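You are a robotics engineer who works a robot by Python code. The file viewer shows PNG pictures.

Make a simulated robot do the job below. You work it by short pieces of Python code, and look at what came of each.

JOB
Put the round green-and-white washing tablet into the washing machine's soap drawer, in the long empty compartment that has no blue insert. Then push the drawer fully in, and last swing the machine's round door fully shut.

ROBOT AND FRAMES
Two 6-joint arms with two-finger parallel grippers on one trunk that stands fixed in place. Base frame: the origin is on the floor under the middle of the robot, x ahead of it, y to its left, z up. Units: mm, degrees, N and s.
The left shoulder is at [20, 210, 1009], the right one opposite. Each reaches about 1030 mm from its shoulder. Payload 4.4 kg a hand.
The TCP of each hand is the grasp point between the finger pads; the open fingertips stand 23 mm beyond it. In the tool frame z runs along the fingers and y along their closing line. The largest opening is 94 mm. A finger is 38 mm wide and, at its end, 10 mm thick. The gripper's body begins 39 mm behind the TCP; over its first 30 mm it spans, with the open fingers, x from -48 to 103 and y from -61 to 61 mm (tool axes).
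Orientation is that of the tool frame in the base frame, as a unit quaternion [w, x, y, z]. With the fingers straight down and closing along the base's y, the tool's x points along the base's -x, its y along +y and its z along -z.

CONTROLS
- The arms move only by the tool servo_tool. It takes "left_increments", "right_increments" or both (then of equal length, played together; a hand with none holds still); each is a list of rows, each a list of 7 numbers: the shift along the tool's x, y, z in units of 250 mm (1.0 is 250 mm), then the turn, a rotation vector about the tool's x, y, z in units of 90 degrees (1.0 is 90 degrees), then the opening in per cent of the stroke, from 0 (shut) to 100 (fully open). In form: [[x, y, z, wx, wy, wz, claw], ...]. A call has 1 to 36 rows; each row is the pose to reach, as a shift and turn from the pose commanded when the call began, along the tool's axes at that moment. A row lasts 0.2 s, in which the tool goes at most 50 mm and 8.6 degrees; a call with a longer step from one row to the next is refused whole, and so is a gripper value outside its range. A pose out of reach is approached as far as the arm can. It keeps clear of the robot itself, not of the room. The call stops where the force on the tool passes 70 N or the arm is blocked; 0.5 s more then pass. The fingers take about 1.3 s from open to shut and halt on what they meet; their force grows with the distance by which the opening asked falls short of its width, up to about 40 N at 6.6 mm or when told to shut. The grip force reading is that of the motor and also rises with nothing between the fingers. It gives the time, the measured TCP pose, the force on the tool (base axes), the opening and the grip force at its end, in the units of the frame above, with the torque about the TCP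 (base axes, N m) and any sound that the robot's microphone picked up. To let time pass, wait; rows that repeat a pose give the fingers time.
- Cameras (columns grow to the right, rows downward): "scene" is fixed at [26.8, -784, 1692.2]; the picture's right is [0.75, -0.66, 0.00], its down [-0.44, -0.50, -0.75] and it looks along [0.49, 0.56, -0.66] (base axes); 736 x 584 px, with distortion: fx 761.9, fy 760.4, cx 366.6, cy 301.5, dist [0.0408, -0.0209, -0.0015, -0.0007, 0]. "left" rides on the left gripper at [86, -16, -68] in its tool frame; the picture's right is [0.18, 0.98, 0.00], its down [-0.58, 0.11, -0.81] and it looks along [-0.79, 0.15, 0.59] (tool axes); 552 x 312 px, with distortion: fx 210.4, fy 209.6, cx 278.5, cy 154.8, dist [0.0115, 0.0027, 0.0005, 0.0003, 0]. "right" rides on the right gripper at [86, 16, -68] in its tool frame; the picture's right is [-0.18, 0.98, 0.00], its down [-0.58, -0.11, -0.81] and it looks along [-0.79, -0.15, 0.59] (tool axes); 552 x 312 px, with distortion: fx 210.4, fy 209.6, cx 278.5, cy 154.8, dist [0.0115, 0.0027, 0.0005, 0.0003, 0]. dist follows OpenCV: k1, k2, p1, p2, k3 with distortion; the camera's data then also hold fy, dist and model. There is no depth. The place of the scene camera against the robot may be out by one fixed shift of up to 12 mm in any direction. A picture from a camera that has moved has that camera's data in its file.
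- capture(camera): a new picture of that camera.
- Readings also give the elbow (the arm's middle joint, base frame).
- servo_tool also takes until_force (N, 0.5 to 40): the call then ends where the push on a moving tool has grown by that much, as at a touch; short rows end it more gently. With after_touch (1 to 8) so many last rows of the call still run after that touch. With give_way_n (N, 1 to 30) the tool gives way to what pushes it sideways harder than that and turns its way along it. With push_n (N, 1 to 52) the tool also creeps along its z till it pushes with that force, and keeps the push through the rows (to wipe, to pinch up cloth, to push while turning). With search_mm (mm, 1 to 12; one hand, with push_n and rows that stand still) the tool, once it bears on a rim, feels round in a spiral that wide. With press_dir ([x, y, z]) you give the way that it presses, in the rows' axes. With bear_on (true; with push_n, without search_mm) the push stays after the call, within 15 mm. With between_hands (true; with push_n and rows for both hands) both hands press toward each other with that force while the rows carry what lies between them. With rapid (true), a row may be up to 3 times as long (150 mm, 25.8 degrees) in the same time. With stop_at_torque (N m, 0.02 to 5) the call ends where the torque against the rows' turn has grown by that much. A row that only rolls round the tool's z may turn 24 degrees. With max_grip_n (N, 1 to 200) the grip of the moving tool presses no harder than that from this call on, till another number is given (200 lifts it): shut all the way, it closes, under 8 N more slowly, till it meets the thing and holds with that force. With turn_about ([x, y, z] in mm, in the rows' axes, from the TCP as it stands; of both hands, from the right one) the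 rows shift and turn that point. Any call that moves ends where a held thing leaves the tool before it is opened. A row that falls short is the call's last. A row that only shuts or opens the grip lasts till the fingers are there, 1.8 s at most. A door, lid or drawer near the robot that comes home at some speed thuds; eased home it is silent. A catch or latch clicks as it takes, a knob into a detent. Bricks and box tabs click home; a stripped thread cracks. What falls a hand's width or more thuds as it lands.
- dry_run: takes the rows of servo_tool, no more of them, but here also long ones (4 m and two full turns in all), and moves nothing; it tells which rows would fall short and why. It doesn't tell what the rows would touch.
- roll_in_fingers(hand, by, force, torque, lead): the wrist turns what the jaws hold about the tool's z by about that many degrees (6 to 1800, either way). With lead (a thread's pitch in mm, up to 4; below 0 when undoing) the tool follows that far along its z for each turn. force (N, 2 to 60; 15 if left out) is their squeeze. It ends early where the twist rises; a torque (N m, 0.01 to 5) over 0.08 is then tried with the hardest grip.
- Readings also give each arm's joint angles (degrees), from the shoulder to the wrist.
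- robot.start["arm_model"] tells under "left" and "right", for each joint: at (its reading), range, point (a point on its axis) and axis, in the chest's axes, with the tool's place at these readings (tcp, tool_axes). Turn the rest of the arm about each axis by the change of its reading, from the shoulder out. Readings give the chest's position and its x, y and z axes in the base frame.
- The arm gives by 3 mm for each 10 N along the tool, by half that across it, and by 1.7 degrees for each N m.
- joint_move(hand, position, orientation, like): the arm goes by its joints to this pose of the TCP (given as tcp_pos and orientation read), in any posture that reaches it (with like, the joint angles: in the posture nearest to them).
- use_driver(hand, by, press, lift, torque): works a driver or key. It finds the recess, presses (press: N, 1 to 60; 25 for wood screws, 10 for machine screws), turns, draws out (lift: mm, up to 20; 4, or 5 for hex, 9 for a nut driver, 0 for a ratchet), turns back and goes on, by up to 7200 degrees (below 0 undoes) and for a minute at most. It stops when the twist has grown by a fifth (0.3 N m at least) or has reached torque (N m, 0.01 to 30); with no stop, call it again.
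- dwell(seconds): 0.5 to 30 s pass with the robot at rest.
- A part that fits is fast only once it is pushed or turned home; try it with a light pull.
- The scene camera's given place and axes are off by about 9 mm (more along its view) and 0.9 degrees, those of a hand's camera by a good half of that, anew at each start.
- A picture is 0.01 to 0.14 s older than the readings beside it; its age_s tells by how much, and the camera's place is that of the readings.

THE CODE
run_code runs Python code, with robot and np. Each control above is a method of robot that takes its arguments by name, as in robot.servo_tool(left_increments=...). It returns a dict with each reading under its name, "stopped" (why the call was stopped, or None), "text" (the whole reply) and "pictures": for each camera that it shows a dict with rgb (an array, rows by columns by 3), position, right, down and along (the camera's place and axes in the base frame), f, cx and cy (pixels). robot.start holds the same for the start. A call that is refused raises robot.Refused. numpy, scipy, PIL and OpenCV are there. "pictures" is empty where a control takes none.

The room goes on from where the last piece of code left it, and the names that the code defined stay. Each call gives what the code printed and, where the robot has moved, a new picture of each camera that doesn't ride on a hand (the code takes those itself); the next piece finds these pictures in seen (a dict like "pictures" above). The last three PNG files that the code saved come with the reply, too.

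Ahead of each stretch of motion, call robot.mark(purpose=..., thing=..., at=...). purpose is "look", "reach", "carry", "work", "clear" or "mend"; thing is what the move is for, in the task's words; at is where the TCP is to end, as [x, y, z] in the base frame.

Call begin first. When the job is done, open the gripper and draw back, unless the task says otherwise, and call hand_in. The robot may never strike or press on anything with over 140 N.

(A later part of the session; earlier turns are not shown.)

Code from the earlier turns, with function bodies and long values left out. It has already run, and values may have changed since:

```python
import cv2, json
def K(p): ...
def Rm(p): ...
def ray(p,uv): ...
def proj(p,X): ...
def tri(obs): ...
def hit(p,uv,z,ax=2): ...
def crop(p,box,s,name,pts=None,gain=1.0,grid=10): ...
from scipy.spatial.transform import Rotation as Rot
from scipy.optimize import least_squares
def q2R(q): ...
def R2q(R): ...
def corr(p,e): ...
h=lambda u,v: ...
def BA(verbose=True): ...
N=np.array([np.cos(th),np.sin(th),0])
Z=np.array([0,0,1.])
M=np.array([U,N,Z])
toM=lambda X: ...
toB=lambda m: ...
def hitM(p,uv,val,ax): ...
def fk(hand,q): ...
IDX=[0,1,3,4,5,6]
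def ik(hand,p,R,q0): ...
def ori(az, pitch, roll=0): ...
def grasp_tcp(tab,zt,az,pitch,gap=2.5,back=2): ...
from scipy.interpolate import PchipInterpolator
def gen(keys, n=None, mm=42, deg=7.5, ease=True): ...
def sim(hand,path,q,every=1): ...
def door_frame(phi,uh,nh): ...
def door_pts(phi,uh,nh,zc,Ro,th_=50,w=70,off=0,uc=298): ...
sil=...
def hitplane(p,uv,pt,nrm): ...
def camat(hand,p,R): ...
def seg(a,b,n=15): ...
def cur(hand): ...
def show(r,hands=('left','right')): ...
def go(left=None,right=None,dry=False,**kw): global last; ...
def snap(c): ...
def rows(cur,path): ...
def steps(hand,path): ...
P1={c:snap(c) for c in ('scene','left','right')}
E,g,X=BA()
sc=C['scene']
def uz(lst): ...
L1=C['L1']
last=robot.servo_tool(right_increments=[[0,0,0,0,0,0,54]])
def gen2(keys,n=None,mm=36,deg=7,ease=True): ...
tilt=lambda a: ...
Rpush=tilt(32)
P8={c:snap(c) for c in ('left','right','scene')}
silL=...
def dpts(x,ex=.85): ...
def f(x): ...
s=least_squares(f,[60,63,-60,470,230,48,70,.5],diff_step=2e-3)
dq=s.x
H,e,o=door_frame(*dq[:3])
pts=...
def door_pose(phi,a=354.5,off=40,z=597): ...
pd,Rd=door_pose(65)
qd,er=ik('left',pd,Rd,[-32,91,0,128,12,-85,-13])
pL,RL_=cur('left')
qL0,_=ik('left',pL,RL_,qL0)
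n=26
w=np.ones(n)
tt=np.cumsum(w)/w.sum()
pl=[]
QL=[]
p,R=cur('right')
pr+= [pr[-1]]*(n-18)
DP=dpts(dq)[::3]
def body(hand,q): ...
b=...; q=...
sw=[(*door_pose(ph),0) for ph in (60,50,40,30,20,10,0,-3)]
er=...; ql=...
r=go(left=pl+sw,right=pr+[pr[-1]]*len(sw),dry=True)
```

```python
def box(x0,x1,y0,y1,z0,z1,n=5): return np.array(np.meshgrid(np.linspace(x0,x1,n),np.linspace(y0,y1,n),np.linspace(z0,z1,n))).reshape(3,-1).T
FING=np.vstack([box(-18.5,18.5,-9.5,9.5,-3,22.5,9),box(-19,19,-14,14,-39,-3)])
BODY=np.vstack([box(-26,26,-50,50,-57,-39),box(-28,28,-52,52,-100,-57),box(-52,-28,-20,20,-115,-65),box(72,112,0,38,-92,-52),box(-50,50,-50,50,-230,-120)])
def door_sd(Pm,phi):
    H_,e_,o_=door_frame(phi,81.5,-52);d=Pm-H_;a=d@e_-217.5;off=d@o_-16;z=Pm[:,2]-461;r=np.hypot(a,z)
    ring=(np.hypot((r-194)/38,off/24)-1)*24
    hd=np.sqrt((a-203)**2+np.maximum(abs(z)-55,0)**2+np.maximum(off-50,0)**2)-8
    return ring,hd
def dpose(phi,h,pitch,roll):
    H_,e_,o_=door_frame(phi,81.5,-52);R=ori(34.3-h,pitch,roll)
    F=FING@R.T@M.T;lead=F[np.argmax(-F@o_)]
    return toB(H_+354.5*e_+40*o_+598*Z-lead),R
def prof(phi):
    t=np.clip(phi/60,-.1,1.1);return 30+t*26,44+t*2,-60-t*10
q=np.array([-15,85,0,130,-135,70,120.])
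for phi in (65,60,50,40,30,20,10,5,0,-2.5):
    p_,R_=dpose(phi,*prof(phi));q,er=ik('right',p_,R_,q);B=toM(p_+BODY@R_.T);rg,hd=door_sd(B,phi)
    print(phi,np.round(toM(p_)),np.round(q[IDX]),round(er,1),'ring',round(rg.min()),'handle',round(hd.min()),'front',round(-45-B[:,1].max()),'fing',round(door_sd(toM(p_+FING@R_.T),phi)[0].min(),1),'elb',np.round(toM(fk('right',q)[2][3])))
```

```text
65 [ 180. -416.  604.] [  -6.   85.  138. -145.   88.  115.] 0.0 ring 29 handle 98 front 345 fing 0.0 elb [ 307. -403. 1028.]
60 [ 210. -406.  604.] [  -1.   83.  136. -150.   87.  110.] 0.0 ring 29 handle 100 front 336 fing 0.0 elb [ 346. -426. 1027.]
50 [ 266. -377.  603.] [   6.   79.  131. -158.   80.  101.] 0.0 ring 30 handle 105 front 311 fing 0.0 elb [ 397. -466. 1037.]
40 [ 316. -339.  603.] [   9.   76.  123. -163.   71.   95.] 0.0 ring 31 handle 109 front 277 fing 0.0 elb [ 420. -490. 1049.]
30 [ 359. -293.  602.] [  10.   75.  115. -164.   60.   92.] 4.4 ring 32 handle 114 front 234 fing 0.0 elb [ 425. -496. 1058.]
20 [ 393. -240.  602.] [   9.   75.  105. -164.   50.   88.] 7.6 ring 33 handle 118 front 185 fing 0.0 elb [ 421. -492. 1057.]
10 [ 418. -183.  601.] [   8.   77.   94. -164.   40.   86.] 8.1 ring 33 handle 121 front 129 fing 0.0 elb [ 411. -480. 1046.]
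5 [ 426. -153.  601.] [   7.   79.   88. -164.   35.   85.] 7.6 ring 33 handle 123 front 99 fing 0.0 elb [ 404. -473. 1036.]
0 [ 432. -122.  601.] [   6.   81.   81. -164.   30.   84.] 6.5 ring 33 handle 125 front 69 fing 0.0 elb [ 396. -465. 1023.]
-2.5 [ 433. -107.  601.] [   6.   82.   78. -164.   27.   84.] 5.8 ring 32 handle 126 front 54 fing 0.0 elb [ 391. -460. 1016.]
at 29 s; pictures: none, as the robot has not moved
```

```python
for phi,opts in [(60,[(56,46,-70),(70,48,-90),(75,50,-120)]),(40,[(60,46,-70),(65,50,-90)]),(20,[(50,48,-60),(55,48,-60),(50,52,-60)]),(0,[(38,46,-50),(40,48,-50),(35,50,-50),(42,45,-55),(38,52,-45)])]:
    for op in opts:
        p_,R_=dpose(phi,*op);q,er=ik('right',p_,R_,[0,80,0,110,-140,50,80]);B=toM(p_+BODY@R_.T);rg,hd=door_sd(B,phi)
        print(phi,op,np.round(toM(p_)),np.round(q[IDX]),round(er,1),'ring',round(rg.min()),'handle',round(hd.min()),'front',round(-45-B[:,1].max()))
```

```text
60 (56, 46, -70) [ 210. -406.  604.] [  -1.   83.  136. -150.   87.  110.] 0.0 ring 29 handle 100 front 336
60 (70, 48, -90) [ 210. -404.  608.] [  -8.   81.  135. -136.   79.  100.] 0.0 ring 23 handle 108 front 320
60 (75, 50, -120) [ 194. -375.  604.] [ -13.   81.  131. -127.   71.   72.] 0.0 ring 14 handle 116 front 281
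40 (60, 46, -70) [ 311. -336.  604.] [   4.   77.  123. -149.   72.  100.] 0.0 ring 29 handle 118 front 264
40 (65, 50, -90) [ 315. -336.  609.] [   3.   75.  123. -144.   67.   82.] 0.0 ring 19 handle 122 front 256
20 (50, 48, -60) [ 387. -237.  603.] [   6.   76.  105. -153.   51.   95.] 0.0 ring 30 handle 127 front 173
20 (55, 48, -60) [ 384. -236.  603.] [   4.   76.  105. -148.   53.   97.] 0.0 ring 27 handle 131 front 167
20 (50, 52, -60) [ 387. -237.  605.] [   6.   74.  105. -150.   47.   93.] 0.0 ring 28 handle 130 front 169
0 (38, 46, -50) [ 424. -120.  601.] [   4.   81.   83. -155.   34.   94.] 0.0 ring 22 handle 131 front 66
0 (40, 48, -50) [ 423. -120.  602.] [   3.   81.   83. -149.   33.   91.] 0.0 ring 18 handle 133 front 63
0 (35, 50, -50) [ 426. -121.  603.] [   5.   80.   82. -152.   28.   89.] 0.0 ring 23 handle 131 front 64
0 (42, 45, -55) [ 424. -120.  601.] [   3.   82.   83. -151.   37.   90.] 0.0 ring 19 handle 133 front 64
0 (38, 52, -45) [ 423. -119.  604.] [   3.   80.   83. -145.   28.   91.] 0.0 ring 17 handle 134 front 60
at 29 s; pictures: none, as the robot has not moved
```

```python
pf=PchipInterpolator([-5,0,20,40,66],[[33,50,-55],[35,50,-55],[50,50,-58],[60,48,-65],[66,48,-72]])
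prof=lambda phi:tuple(pf(phi))
p,R=cur('right');pa,Ra=dpose(64,*prof(64))
from scipy.spatial.transform import Slerp
sl=Slerp([0,1],Rot.from_matrix([R,Ra]))
app=gen2([(0,p,R,0),(.25,toB([88,-180,800]),sl(.18).as_matrix(),0),(.68,toB([108,-360,695]),sl(.7).as_matrix(),0),(1,pa,Ra,0)],mm=34,deg=6)
sw=[(*dpose(ph,*prof(ph)),0) for ph in (60,50,40,30,20,10,5,0,-3)]
q=last['right_joint angles'];print(steps('right',app))
for (p_,R_,_),ph in zip(app+sw,[59.6]*len(app)+[60,50,40,30,20,10,5,0,-3]):
    q,er=ik('right',p_,R_,q);B=toM(p_+BODY@R_.T);rg,hd=door_sd(B,ph)
    print(ph,np.round(toM(p_)),np.round(q[IDX]),round(er,1),'ring',round(rg.min()),'handle',round(hd.min()),'fing',round(door_sd(toM(p_+FING@R_.T),ph)[0].min(),1),'arms',round(np.linalg.norm(body('right',q)[:,None]-body('left',qL0)[None],axis=2).min()))
r=go(right=app+sw,dry=True)
```

```text
(17, np.float64(32.1), np.float64(5.66))
59.6 [ 89. -74. 811.] [ -33.   66.  102. -110.   31.   14.] 0.0 ring 97 handle 438 fing 94.7 arms 212
59.6 [ 88. -96. 810.] [ -32.   65.  106. -114.   33.   21.] 0.0 ring 94 handle 423 fing 87.4 arms 206
59.6 [  87. -128.  807.] [ -32.   63.  111. -119.   36.   30.] 0.0 ring 93 handle 401 fing 77.0 arms 201
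59.6 [  87. -160.  803.] [ -32.   62.  117. -123.   40.   39.] 0.0 ring 95 handle 378 fing 69.2 arms 202
59.6 [  88. -191.  798.] [ -32.   61.  122. -126.   44.   48.] 0.0 ring 95 handle 355 fing 65.0 arms 208
59.6 [  88. -222.  788.] [ -32.   61.  126. -128.   48.   57.] 0.0 ring 99 handle 330 fing 63.9 arms 218
59.6 [  87. -251.  776.] [ -32.   62.  130. -130.   52.   65.] 0.0 ring 104 handle 306 fing 64.4 arms 231
59.6 [  87. -280.  761.] [ -32.   64.  133. -131.   56.   74.] 0.0 ring 106 handle 284 fing 66.8 arms 248
59.6 [  88. -305.  745.] [ -31.   66.  136. -131.   60.   83.] 0.0 ring 107 handle 265 fing 71.3 arms 267
59.6 [  91. -329.  728.] [ -31.   69.  138. -131.   64.   91.] 0.0 ring 108 handle 248 fing 75.8 arms 282
59.6 [  98. -348.  710.] [ -29.   71.  139. -131.   68.   98.] 0.0 ring 108 handle 232 fing 77.6 arms 297
59.6 [ 111. -362.  692.] [ -27.   73.  140. -132.   71.  103.] 0.0 ring 99 handle 215 fing 71.7 arms 314
59.6 [ 128. -374.  672.] [ -23.   76.  139. -133.   73.  108.] 0.0 ring 85 handle 196 fing 60.1 arms 333
59.6 [ 146. -387.  650.] [ -19.   78.  139. -134.   76.  113.] 0.0 ring 72 handle 177 fing 48.7 arms 356
59.6 [ 165. -399.  628.] [ -14.   81.  138. -136.   79.  117.] 0.0 ring 59 handle 154 fing 37.7 arms 383
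59.6 [ 177. -408.  612.] [ -11.   82.  137. -137.   81.  119.] 0.0 ring 52 handle 135 fing 30.6 arms 402
59.6 [ 183. -412.  605.] [ -10.   83.  137. -137.   82.  120.] 0.0 ring 48 handle 126 fing 27.1 arms 412
60 [ 206. -403.  605.] [  -6.   82.  135. -140.   81.  117.] 0.0 ring 28 handle 110 fing 0.0 arms 418
50 [ 261. -374.  604.] [   0.   79.  130. -145.   76.  110.] 0.0 ring 29 handle 116 fing 0.0 arms 419
40 [ 310. -335.  604.] [   4.   76.  123. -149.   69.  105.] 0.0 ring 30 handle 121 fing 0.0 arms 419
30 [ 352. -289.  604.] [   5.   75.  115. -151.   60.  101.] 0.0 ring 31 handle 125 fing 0.0 arms 419
20 [ 386. -237.  604.] [   6.   75.  105. -151.   49.   96.] 0.0 ring 29 handle 129 fing 0.0 arms 419
10 [ 412. -181.  604.] [   6.   77.   94. -153.   39.   91.] 0.0 ring 27 handle 130 fing 0.0 arms 419
5 [ 421. -151.  603.] [   5.   78.   88. -154.   33.   88.] 0.0 ring 26 handle 131 fing 0.0 arms 419
0 [ 428. -121.  603.] [   5.   80.   82. -152.   28.   84.] 0.0 ring 25 handle 132 fing 0.0 arms 419
-3 [ 430. -103.  603.] [   4.   81.   78. -150.   25.   81.] 0.0 ring 23 handle 133 fing 0.0 arms 419
every row is in reach
at 29 s; pictures: scene
```

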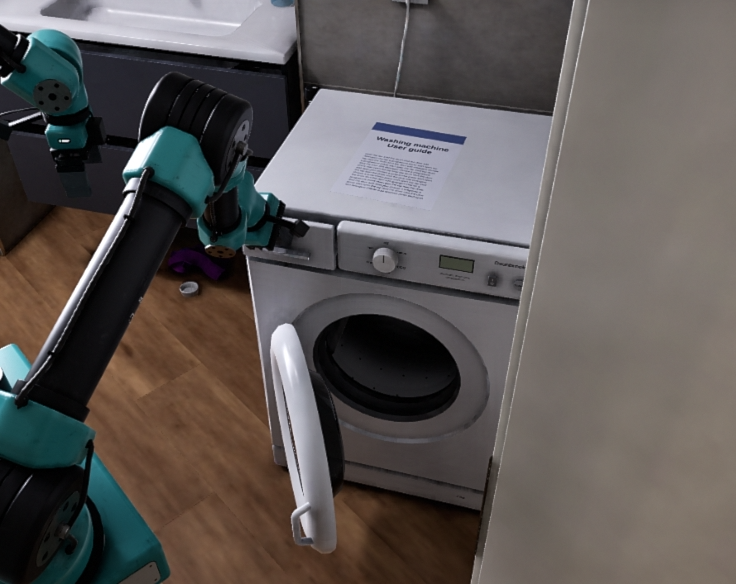

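```python
robot.mark(purpose='reach',thing="washing machine's round door",at=[float(x) for x in pa])
r=go(right=app)
P9={c:snap(c) for c in ('left','right','scene')}
def crest(phi,r=194,off=40):
    H_,e_,o_=door_frame(phi,81.5,-52);t=np.linspace(0,2*np.pi,90)[:,None];return toB(H_+(217.5+r*np.cos(t))*e_+off*o_+(461+r*np.sin(t))*Z)
def vis(c,Xs): 
    Xs=np.array(Xs);d=Xs-c['position'];return proj(c,Xs[d@c['along']>.45*np.linalg.norm(d,axis=1)])
crop(P9['right'],(0,0,552,312),2,'a.png',grid=20,gain=1.4,pts=vis(corr(P9['right'],E['right']),crest(59.6)))
crop(P9['left'],(60,10,370,220),4,'b.png',grid=20,pts=vis(L1,crest(59.6)))
```

```text
t 32.3 stopped None
right M [ 182.3 -407.5  601.6] B [412.1, -61.2, 601.6] F(M) [-0.9  0.3  0.2] w 0.0 g 12.4 [-9.6, 83.8, 0.0, 135.6, -137.6, 81.9, 120.2]
  > right joints allow a turn about the tool's z of: [50.0, -290.0]
at 32 s; pictures: scene, a.png, b.png
```

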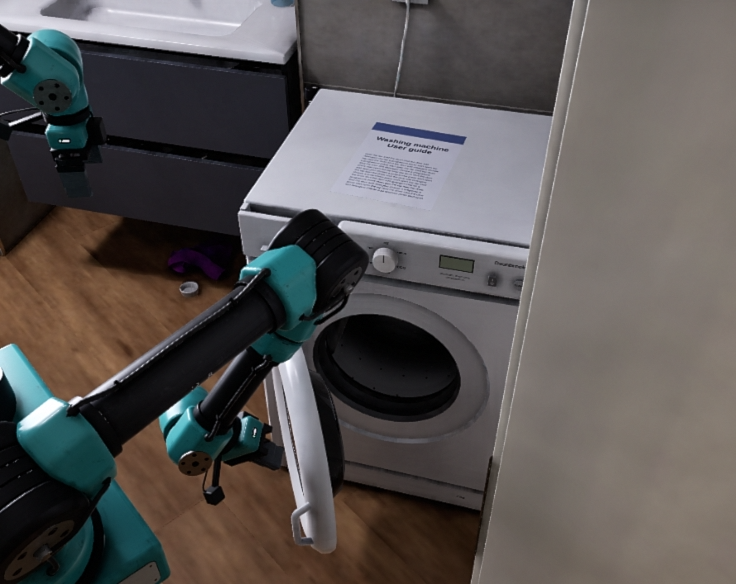

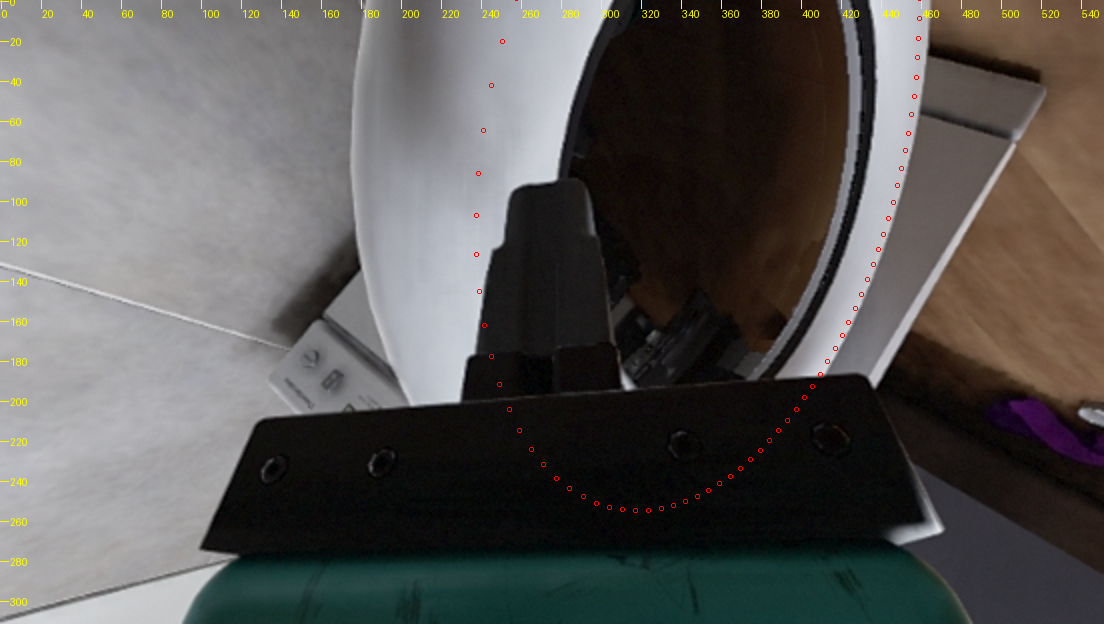

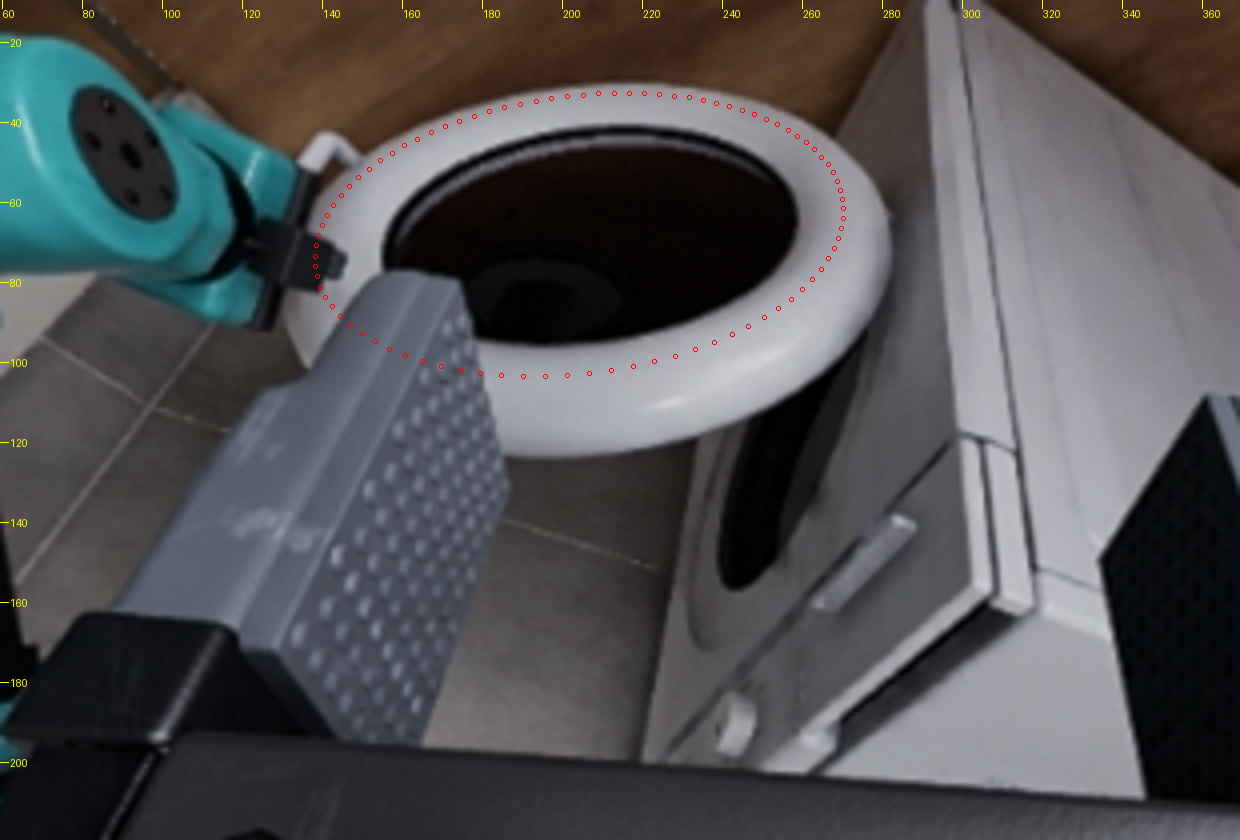

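```python
n=28;w=np.ones(n);w[:4]=[.4,.6,.7,.85];w[-3:]=[.8,.6,.45];phis=64-(64-6)*np.cumsum(w)/w.sum()
sw=[(*dpose(ph,*prof(ph)),0) for ph in phis]
robot.mark(purpose='work',thing="washing machine's round door",at=[float(x) for x in dpose(0,*prof(0))[0]])
r=go(right=sw)
P10={c:snap(c) for c in ('left','right','scene')}
crop(P10['right'],(0,0,552,312),2,'a.png',grid=20,gain=1.4,pts=vis(corr(P10['right'],E['right']),crest(6)))
crop(P10['left'],(160,40,340,210),6,'b.png',grid=20,pts=vis(L1,crest(6)))
crop(P10['scene'],(260,260,530,480),4,'c.png',grid=20,pts=vis(sc,crest(6)))
```

```text
t 38.3 stopped None
right M [ 417.6 -156.6  600.4] B [752.0, -114.2, 600.4] F(M) [-0.4  0.4  0. ] w 0.0 g 12.8 [5.4, 78.2, 0.0, 89.6, -152.9, 34.0, 87.5]
  > right joints allow a turn about the tool's z of: [80.0, -260.0]
at 38 s; pictures: scene, a.png, b.png, c.png
```

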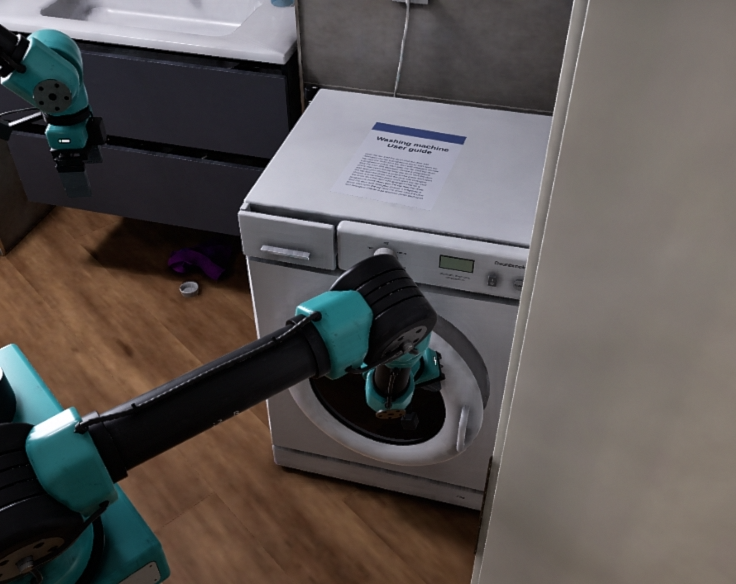

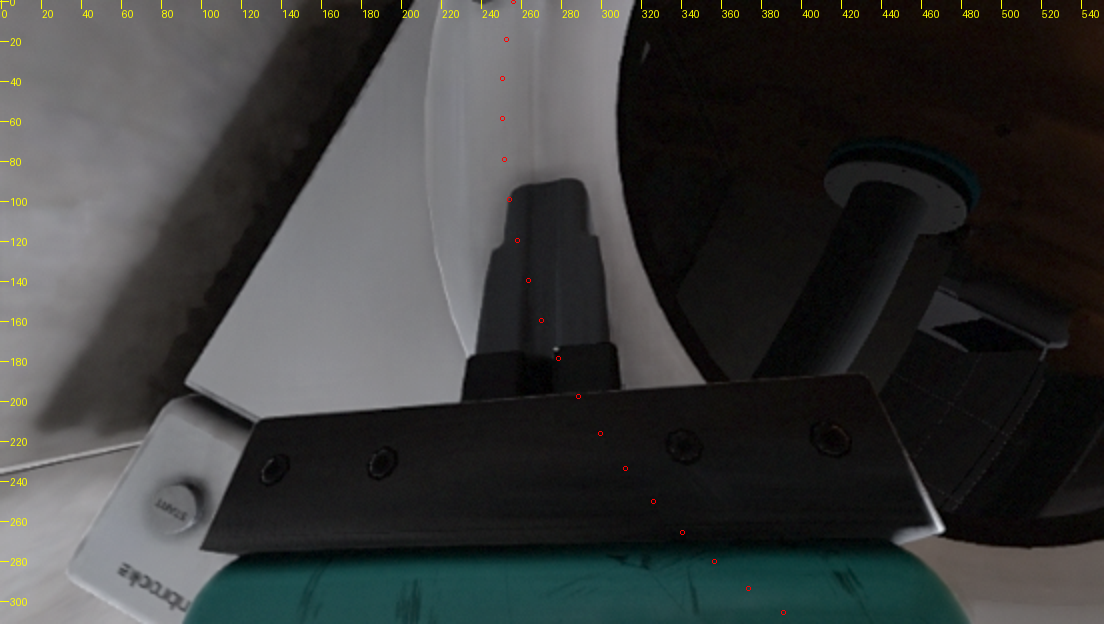

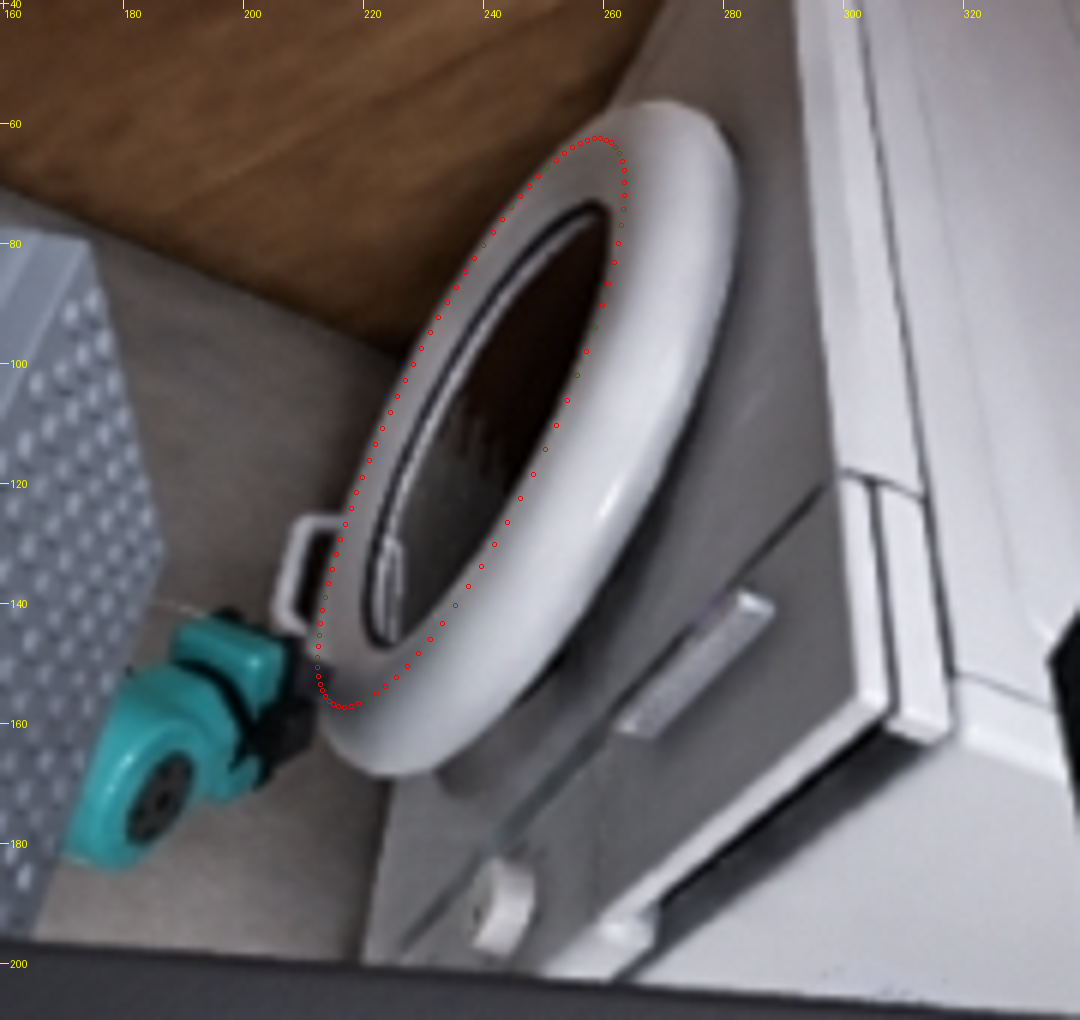

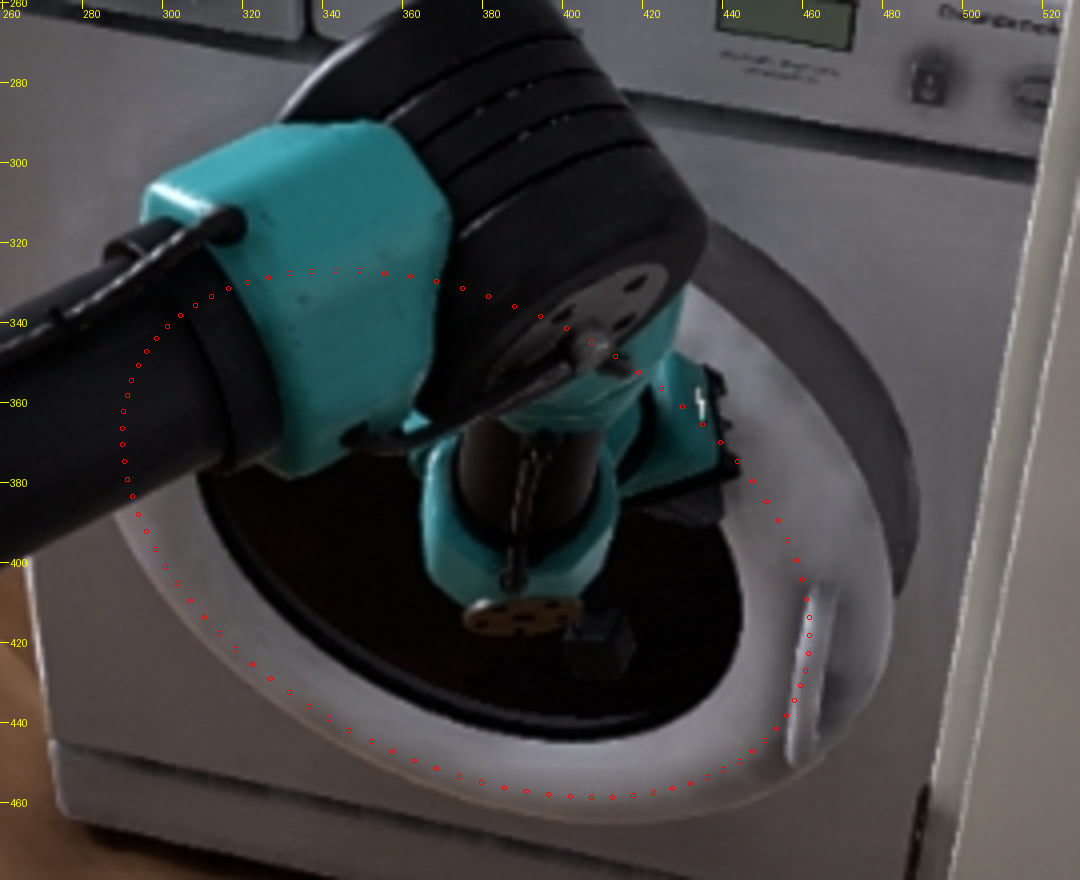

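```python
sw=[(*dpose(ph,*prof(ph)),0) for ph in np.linspace(6,-3,13)[1:]]
robot.mark(purpose='work',thing="washing machine's round door",at=[float(x) for x in dpose(0,*prof(0))[0]])
r=go(right=sw,until_force=28)
P11={c:snap(c) for c in ('left','right','scene')}
crop(P11['right'],(0,0,552,312),2,'a.png',grid=20,gain=1.4)
crop(P11['left'],(160,40,340,210),6,'b.png',grid=20,pts=vis(L1,crest(0)))
crop(P11['scene'],(260,260,530,480),4,'c.png',grid=20,pts=vis(sc,crest(0)))
```

```text
t 41.5 stopped stopped in row 12 (right hand): the force on the tool changed by as much as was asked; the commanded pose now lies on the row's line, as far along as the tool got
right M [ 427.7 -113.6  602.8] B [793.2, -98.3, 602.8] F(M) [-1.8 -3.6  0.4] w 0.0 g 13.4 [4.4, 80.8, 0.0, 80.5, -151.7, 26.5, 82.8]
  > right joints allow a turn about the tool's z of: [90.0, -250.0]
  > heard: click
  > stopped in row 12 (right hand): the force on the tool changed by as much as was asked; the commanded pose now lies on the row's line, as far along as the tool got
at 41 s; pictures: scene, a.png, b.png, c.png
```

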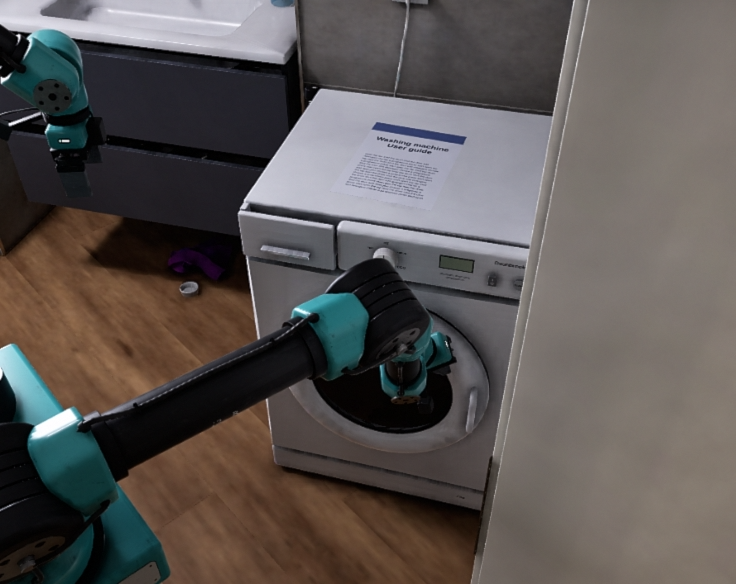

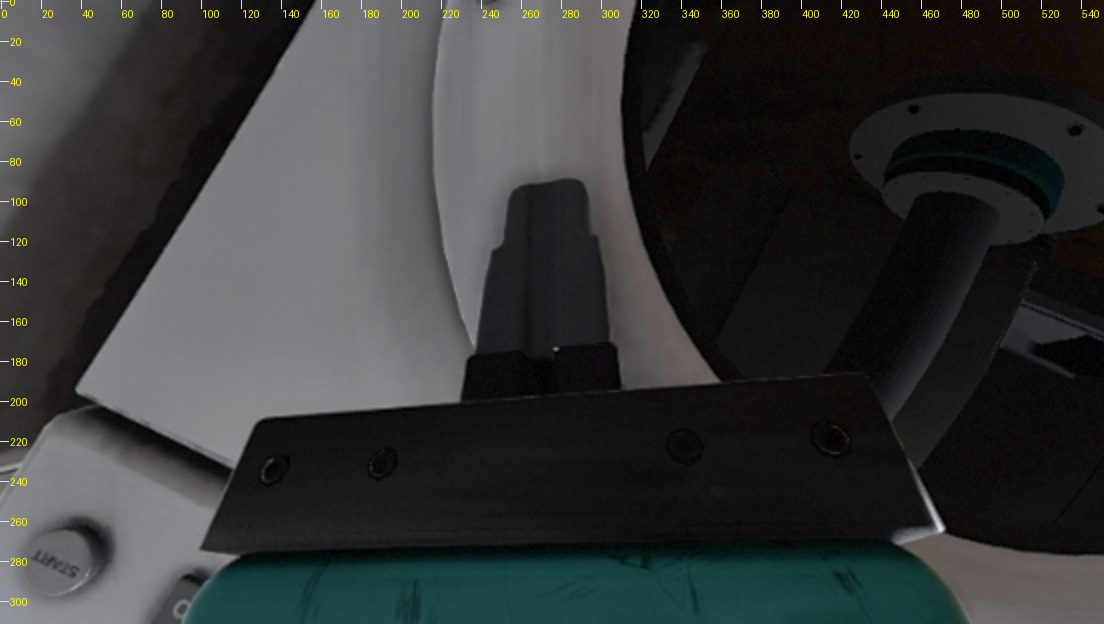

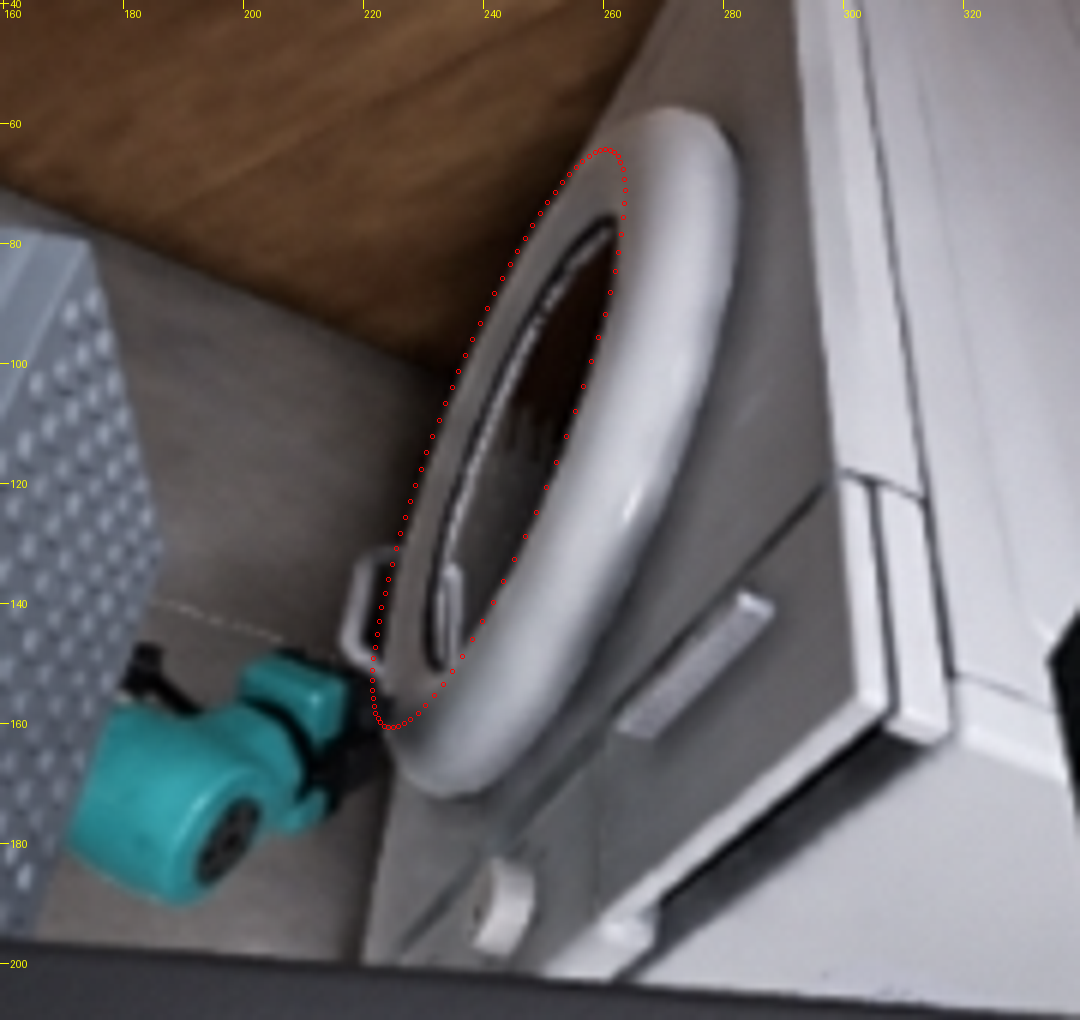

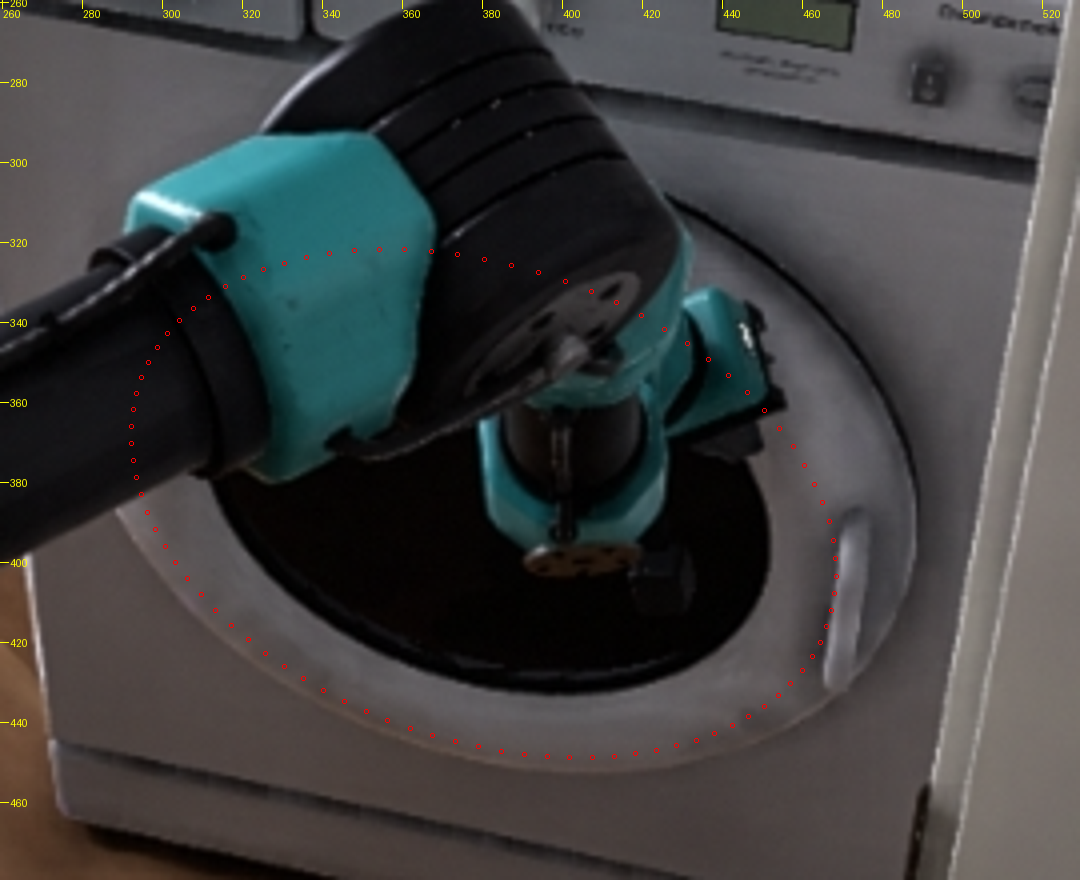

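```python
p,R=cur('right');Re=ori(34.3-48,56,-58);pe=toB([385,-260,680]);sl=Slerp([0,1],Rot.from_matrix([R,Re]))
path=gen2([(0,p,R,0),(.3,toB([420,-163,618]),sl(.25).as_matrix(),10),(1,pe,Re,100)],mm=26)
q=sim('right',path,last['right_joint angles'],2)
r=go(right=path,dry=True)
if 'every row' in r['text']:
    robot.mark(purpose='clear',thing="washing machine's round door",at=[float(x) for x in pe])
    r=go(right=path)
    P12={c:snap(c) for c in ('left','right','scene')}
    crop(P12['right'],(0,0,552,312),2,'a.png',grid=20,gain=1.4)
    crop(P12['left'],(160,40,340,210),6,'b.png',grid=20,pts=vis(L1,crest(0)))
    crop(P12['scene'],(260,260,530,480),4,'c.png',grid=20,pts=vis(sc,crest(0)))
```

```text
0 [ 427. -121.  605.] [   5.   80.   82. -152.   28.   84.] 0.0 elb [ 388. -458. 1035.] wr [ 363. -215.  741.] cam [ 431. -243.  612.]
2 [ 421. -160.  617.] [   6.   76.   91. -153.   32.   87.] 0.0 elb [ 399. -472. 1063.] wr [ 354. -248.  755.] cam [ 420. -282.  626.]
4 [ 408. -204.  638.] [   6.   71.  101. -152.   36.   89.] 0.0 elb [ 406. -485. 1098.] wr [ 339. -284.  780.] cam [ 401. -325.  651.]
6 [ 394. -243.  665.] [   5.   67.  110. -149.   40.   91.] 0.0 elb [ 406. -498. 1135.] wr [ 321. -314.  810.] cam [ 379. -363.  682.]
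8 [ 385. -260.  680.] [   4.   64.  114. -146.   42.   91.] 0.0 elb [ 403. -503. 1155.] wr [ 311. -326.  827.] cam [ 367. -379.  699.]
every row is in reach
t 43.7 stopped None
right M [ 389.  -257.2  679.8] B [652.7, -147.3, 679.8] F(M) [ 0.2 -0.1 -0.5] w 93.5 g 0.1 [4.5, 64.2, 0.0, 113.6, -146.8, 41.1, 91.2]
  > right joints allow a turn about the tool's z of: [80.0, -260.0]
at 44 s; pictures: scene, a.png, b.png, c.png
```

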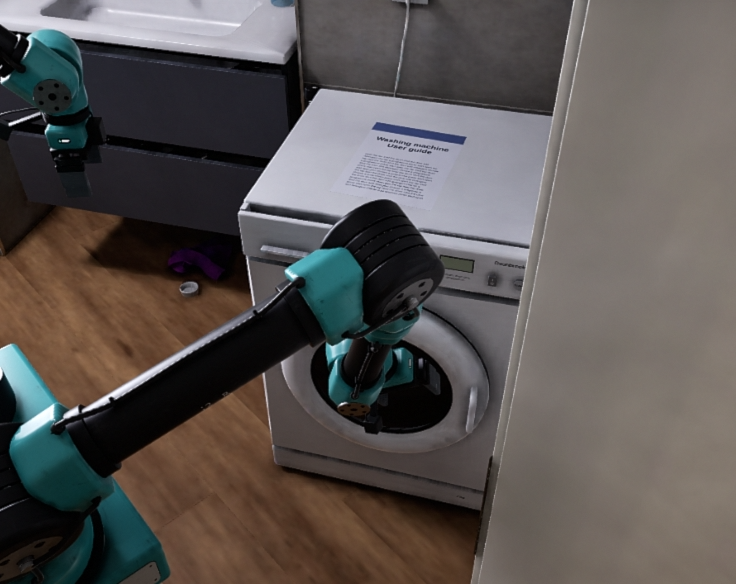

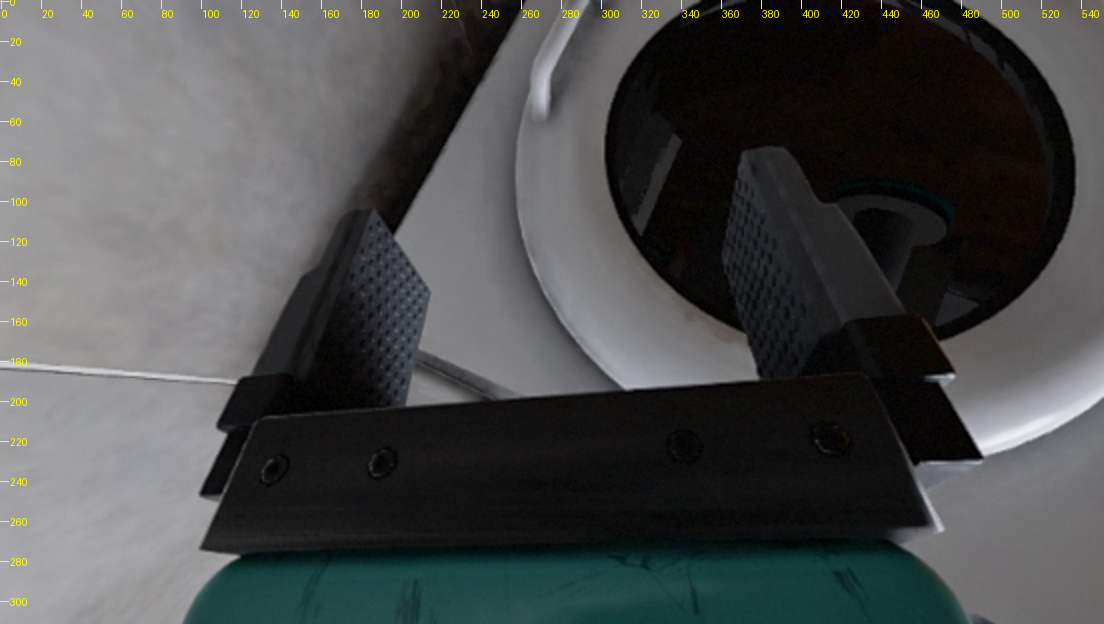

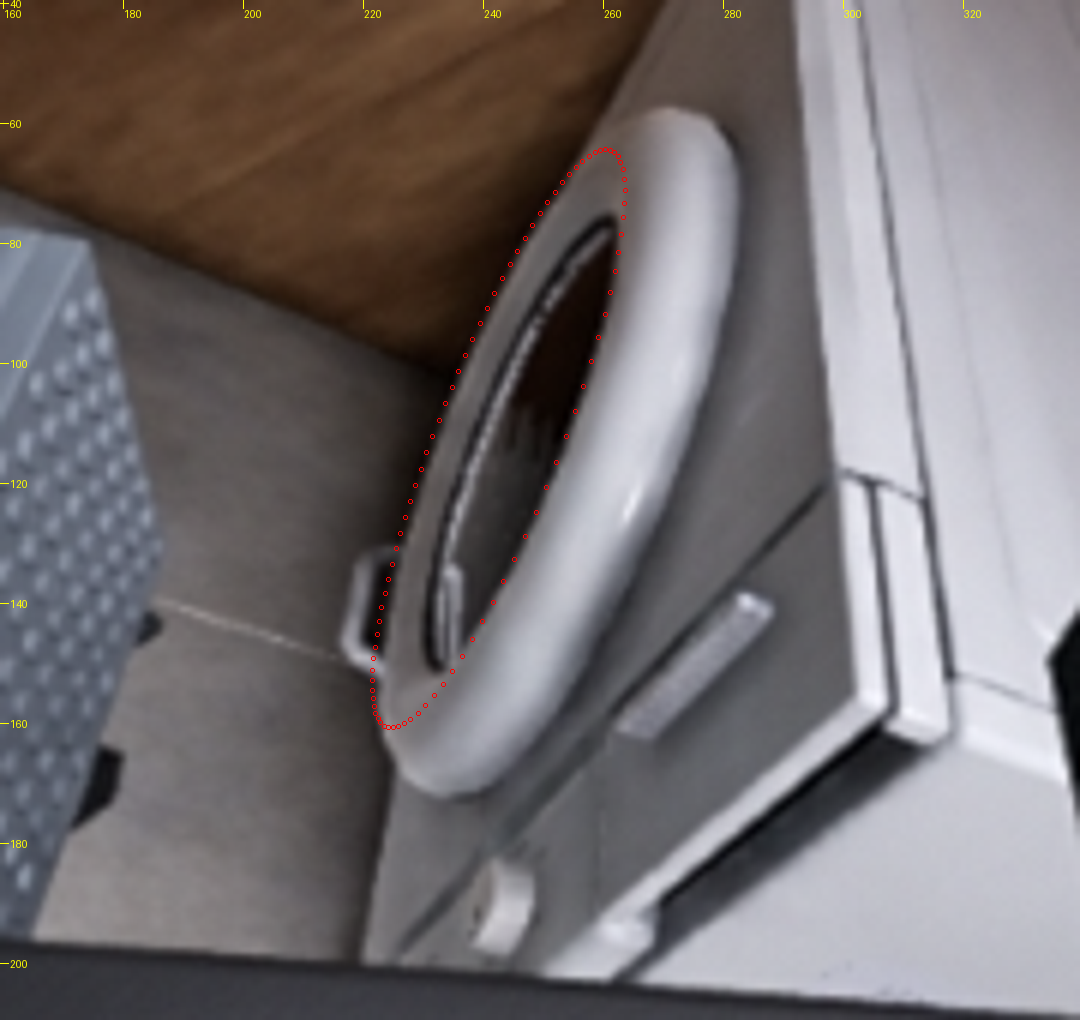

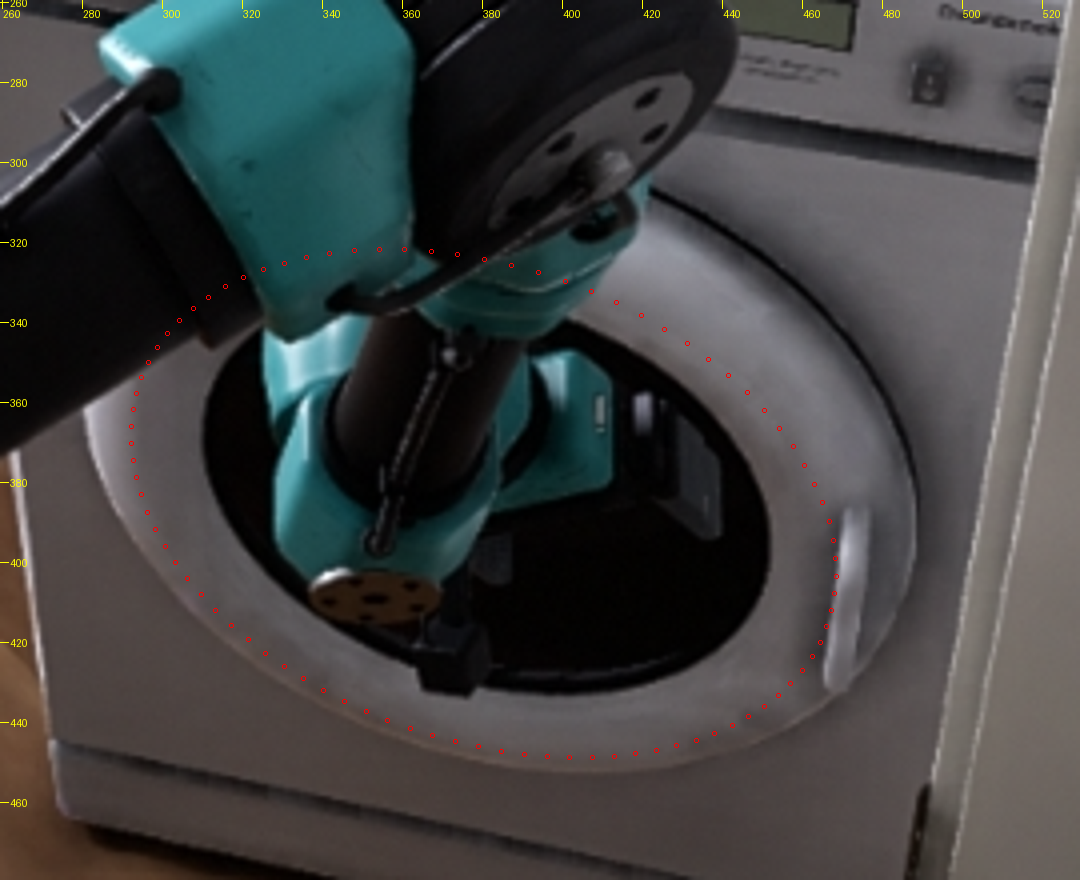

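Request:
hand_in()

```text
Handed in.
```

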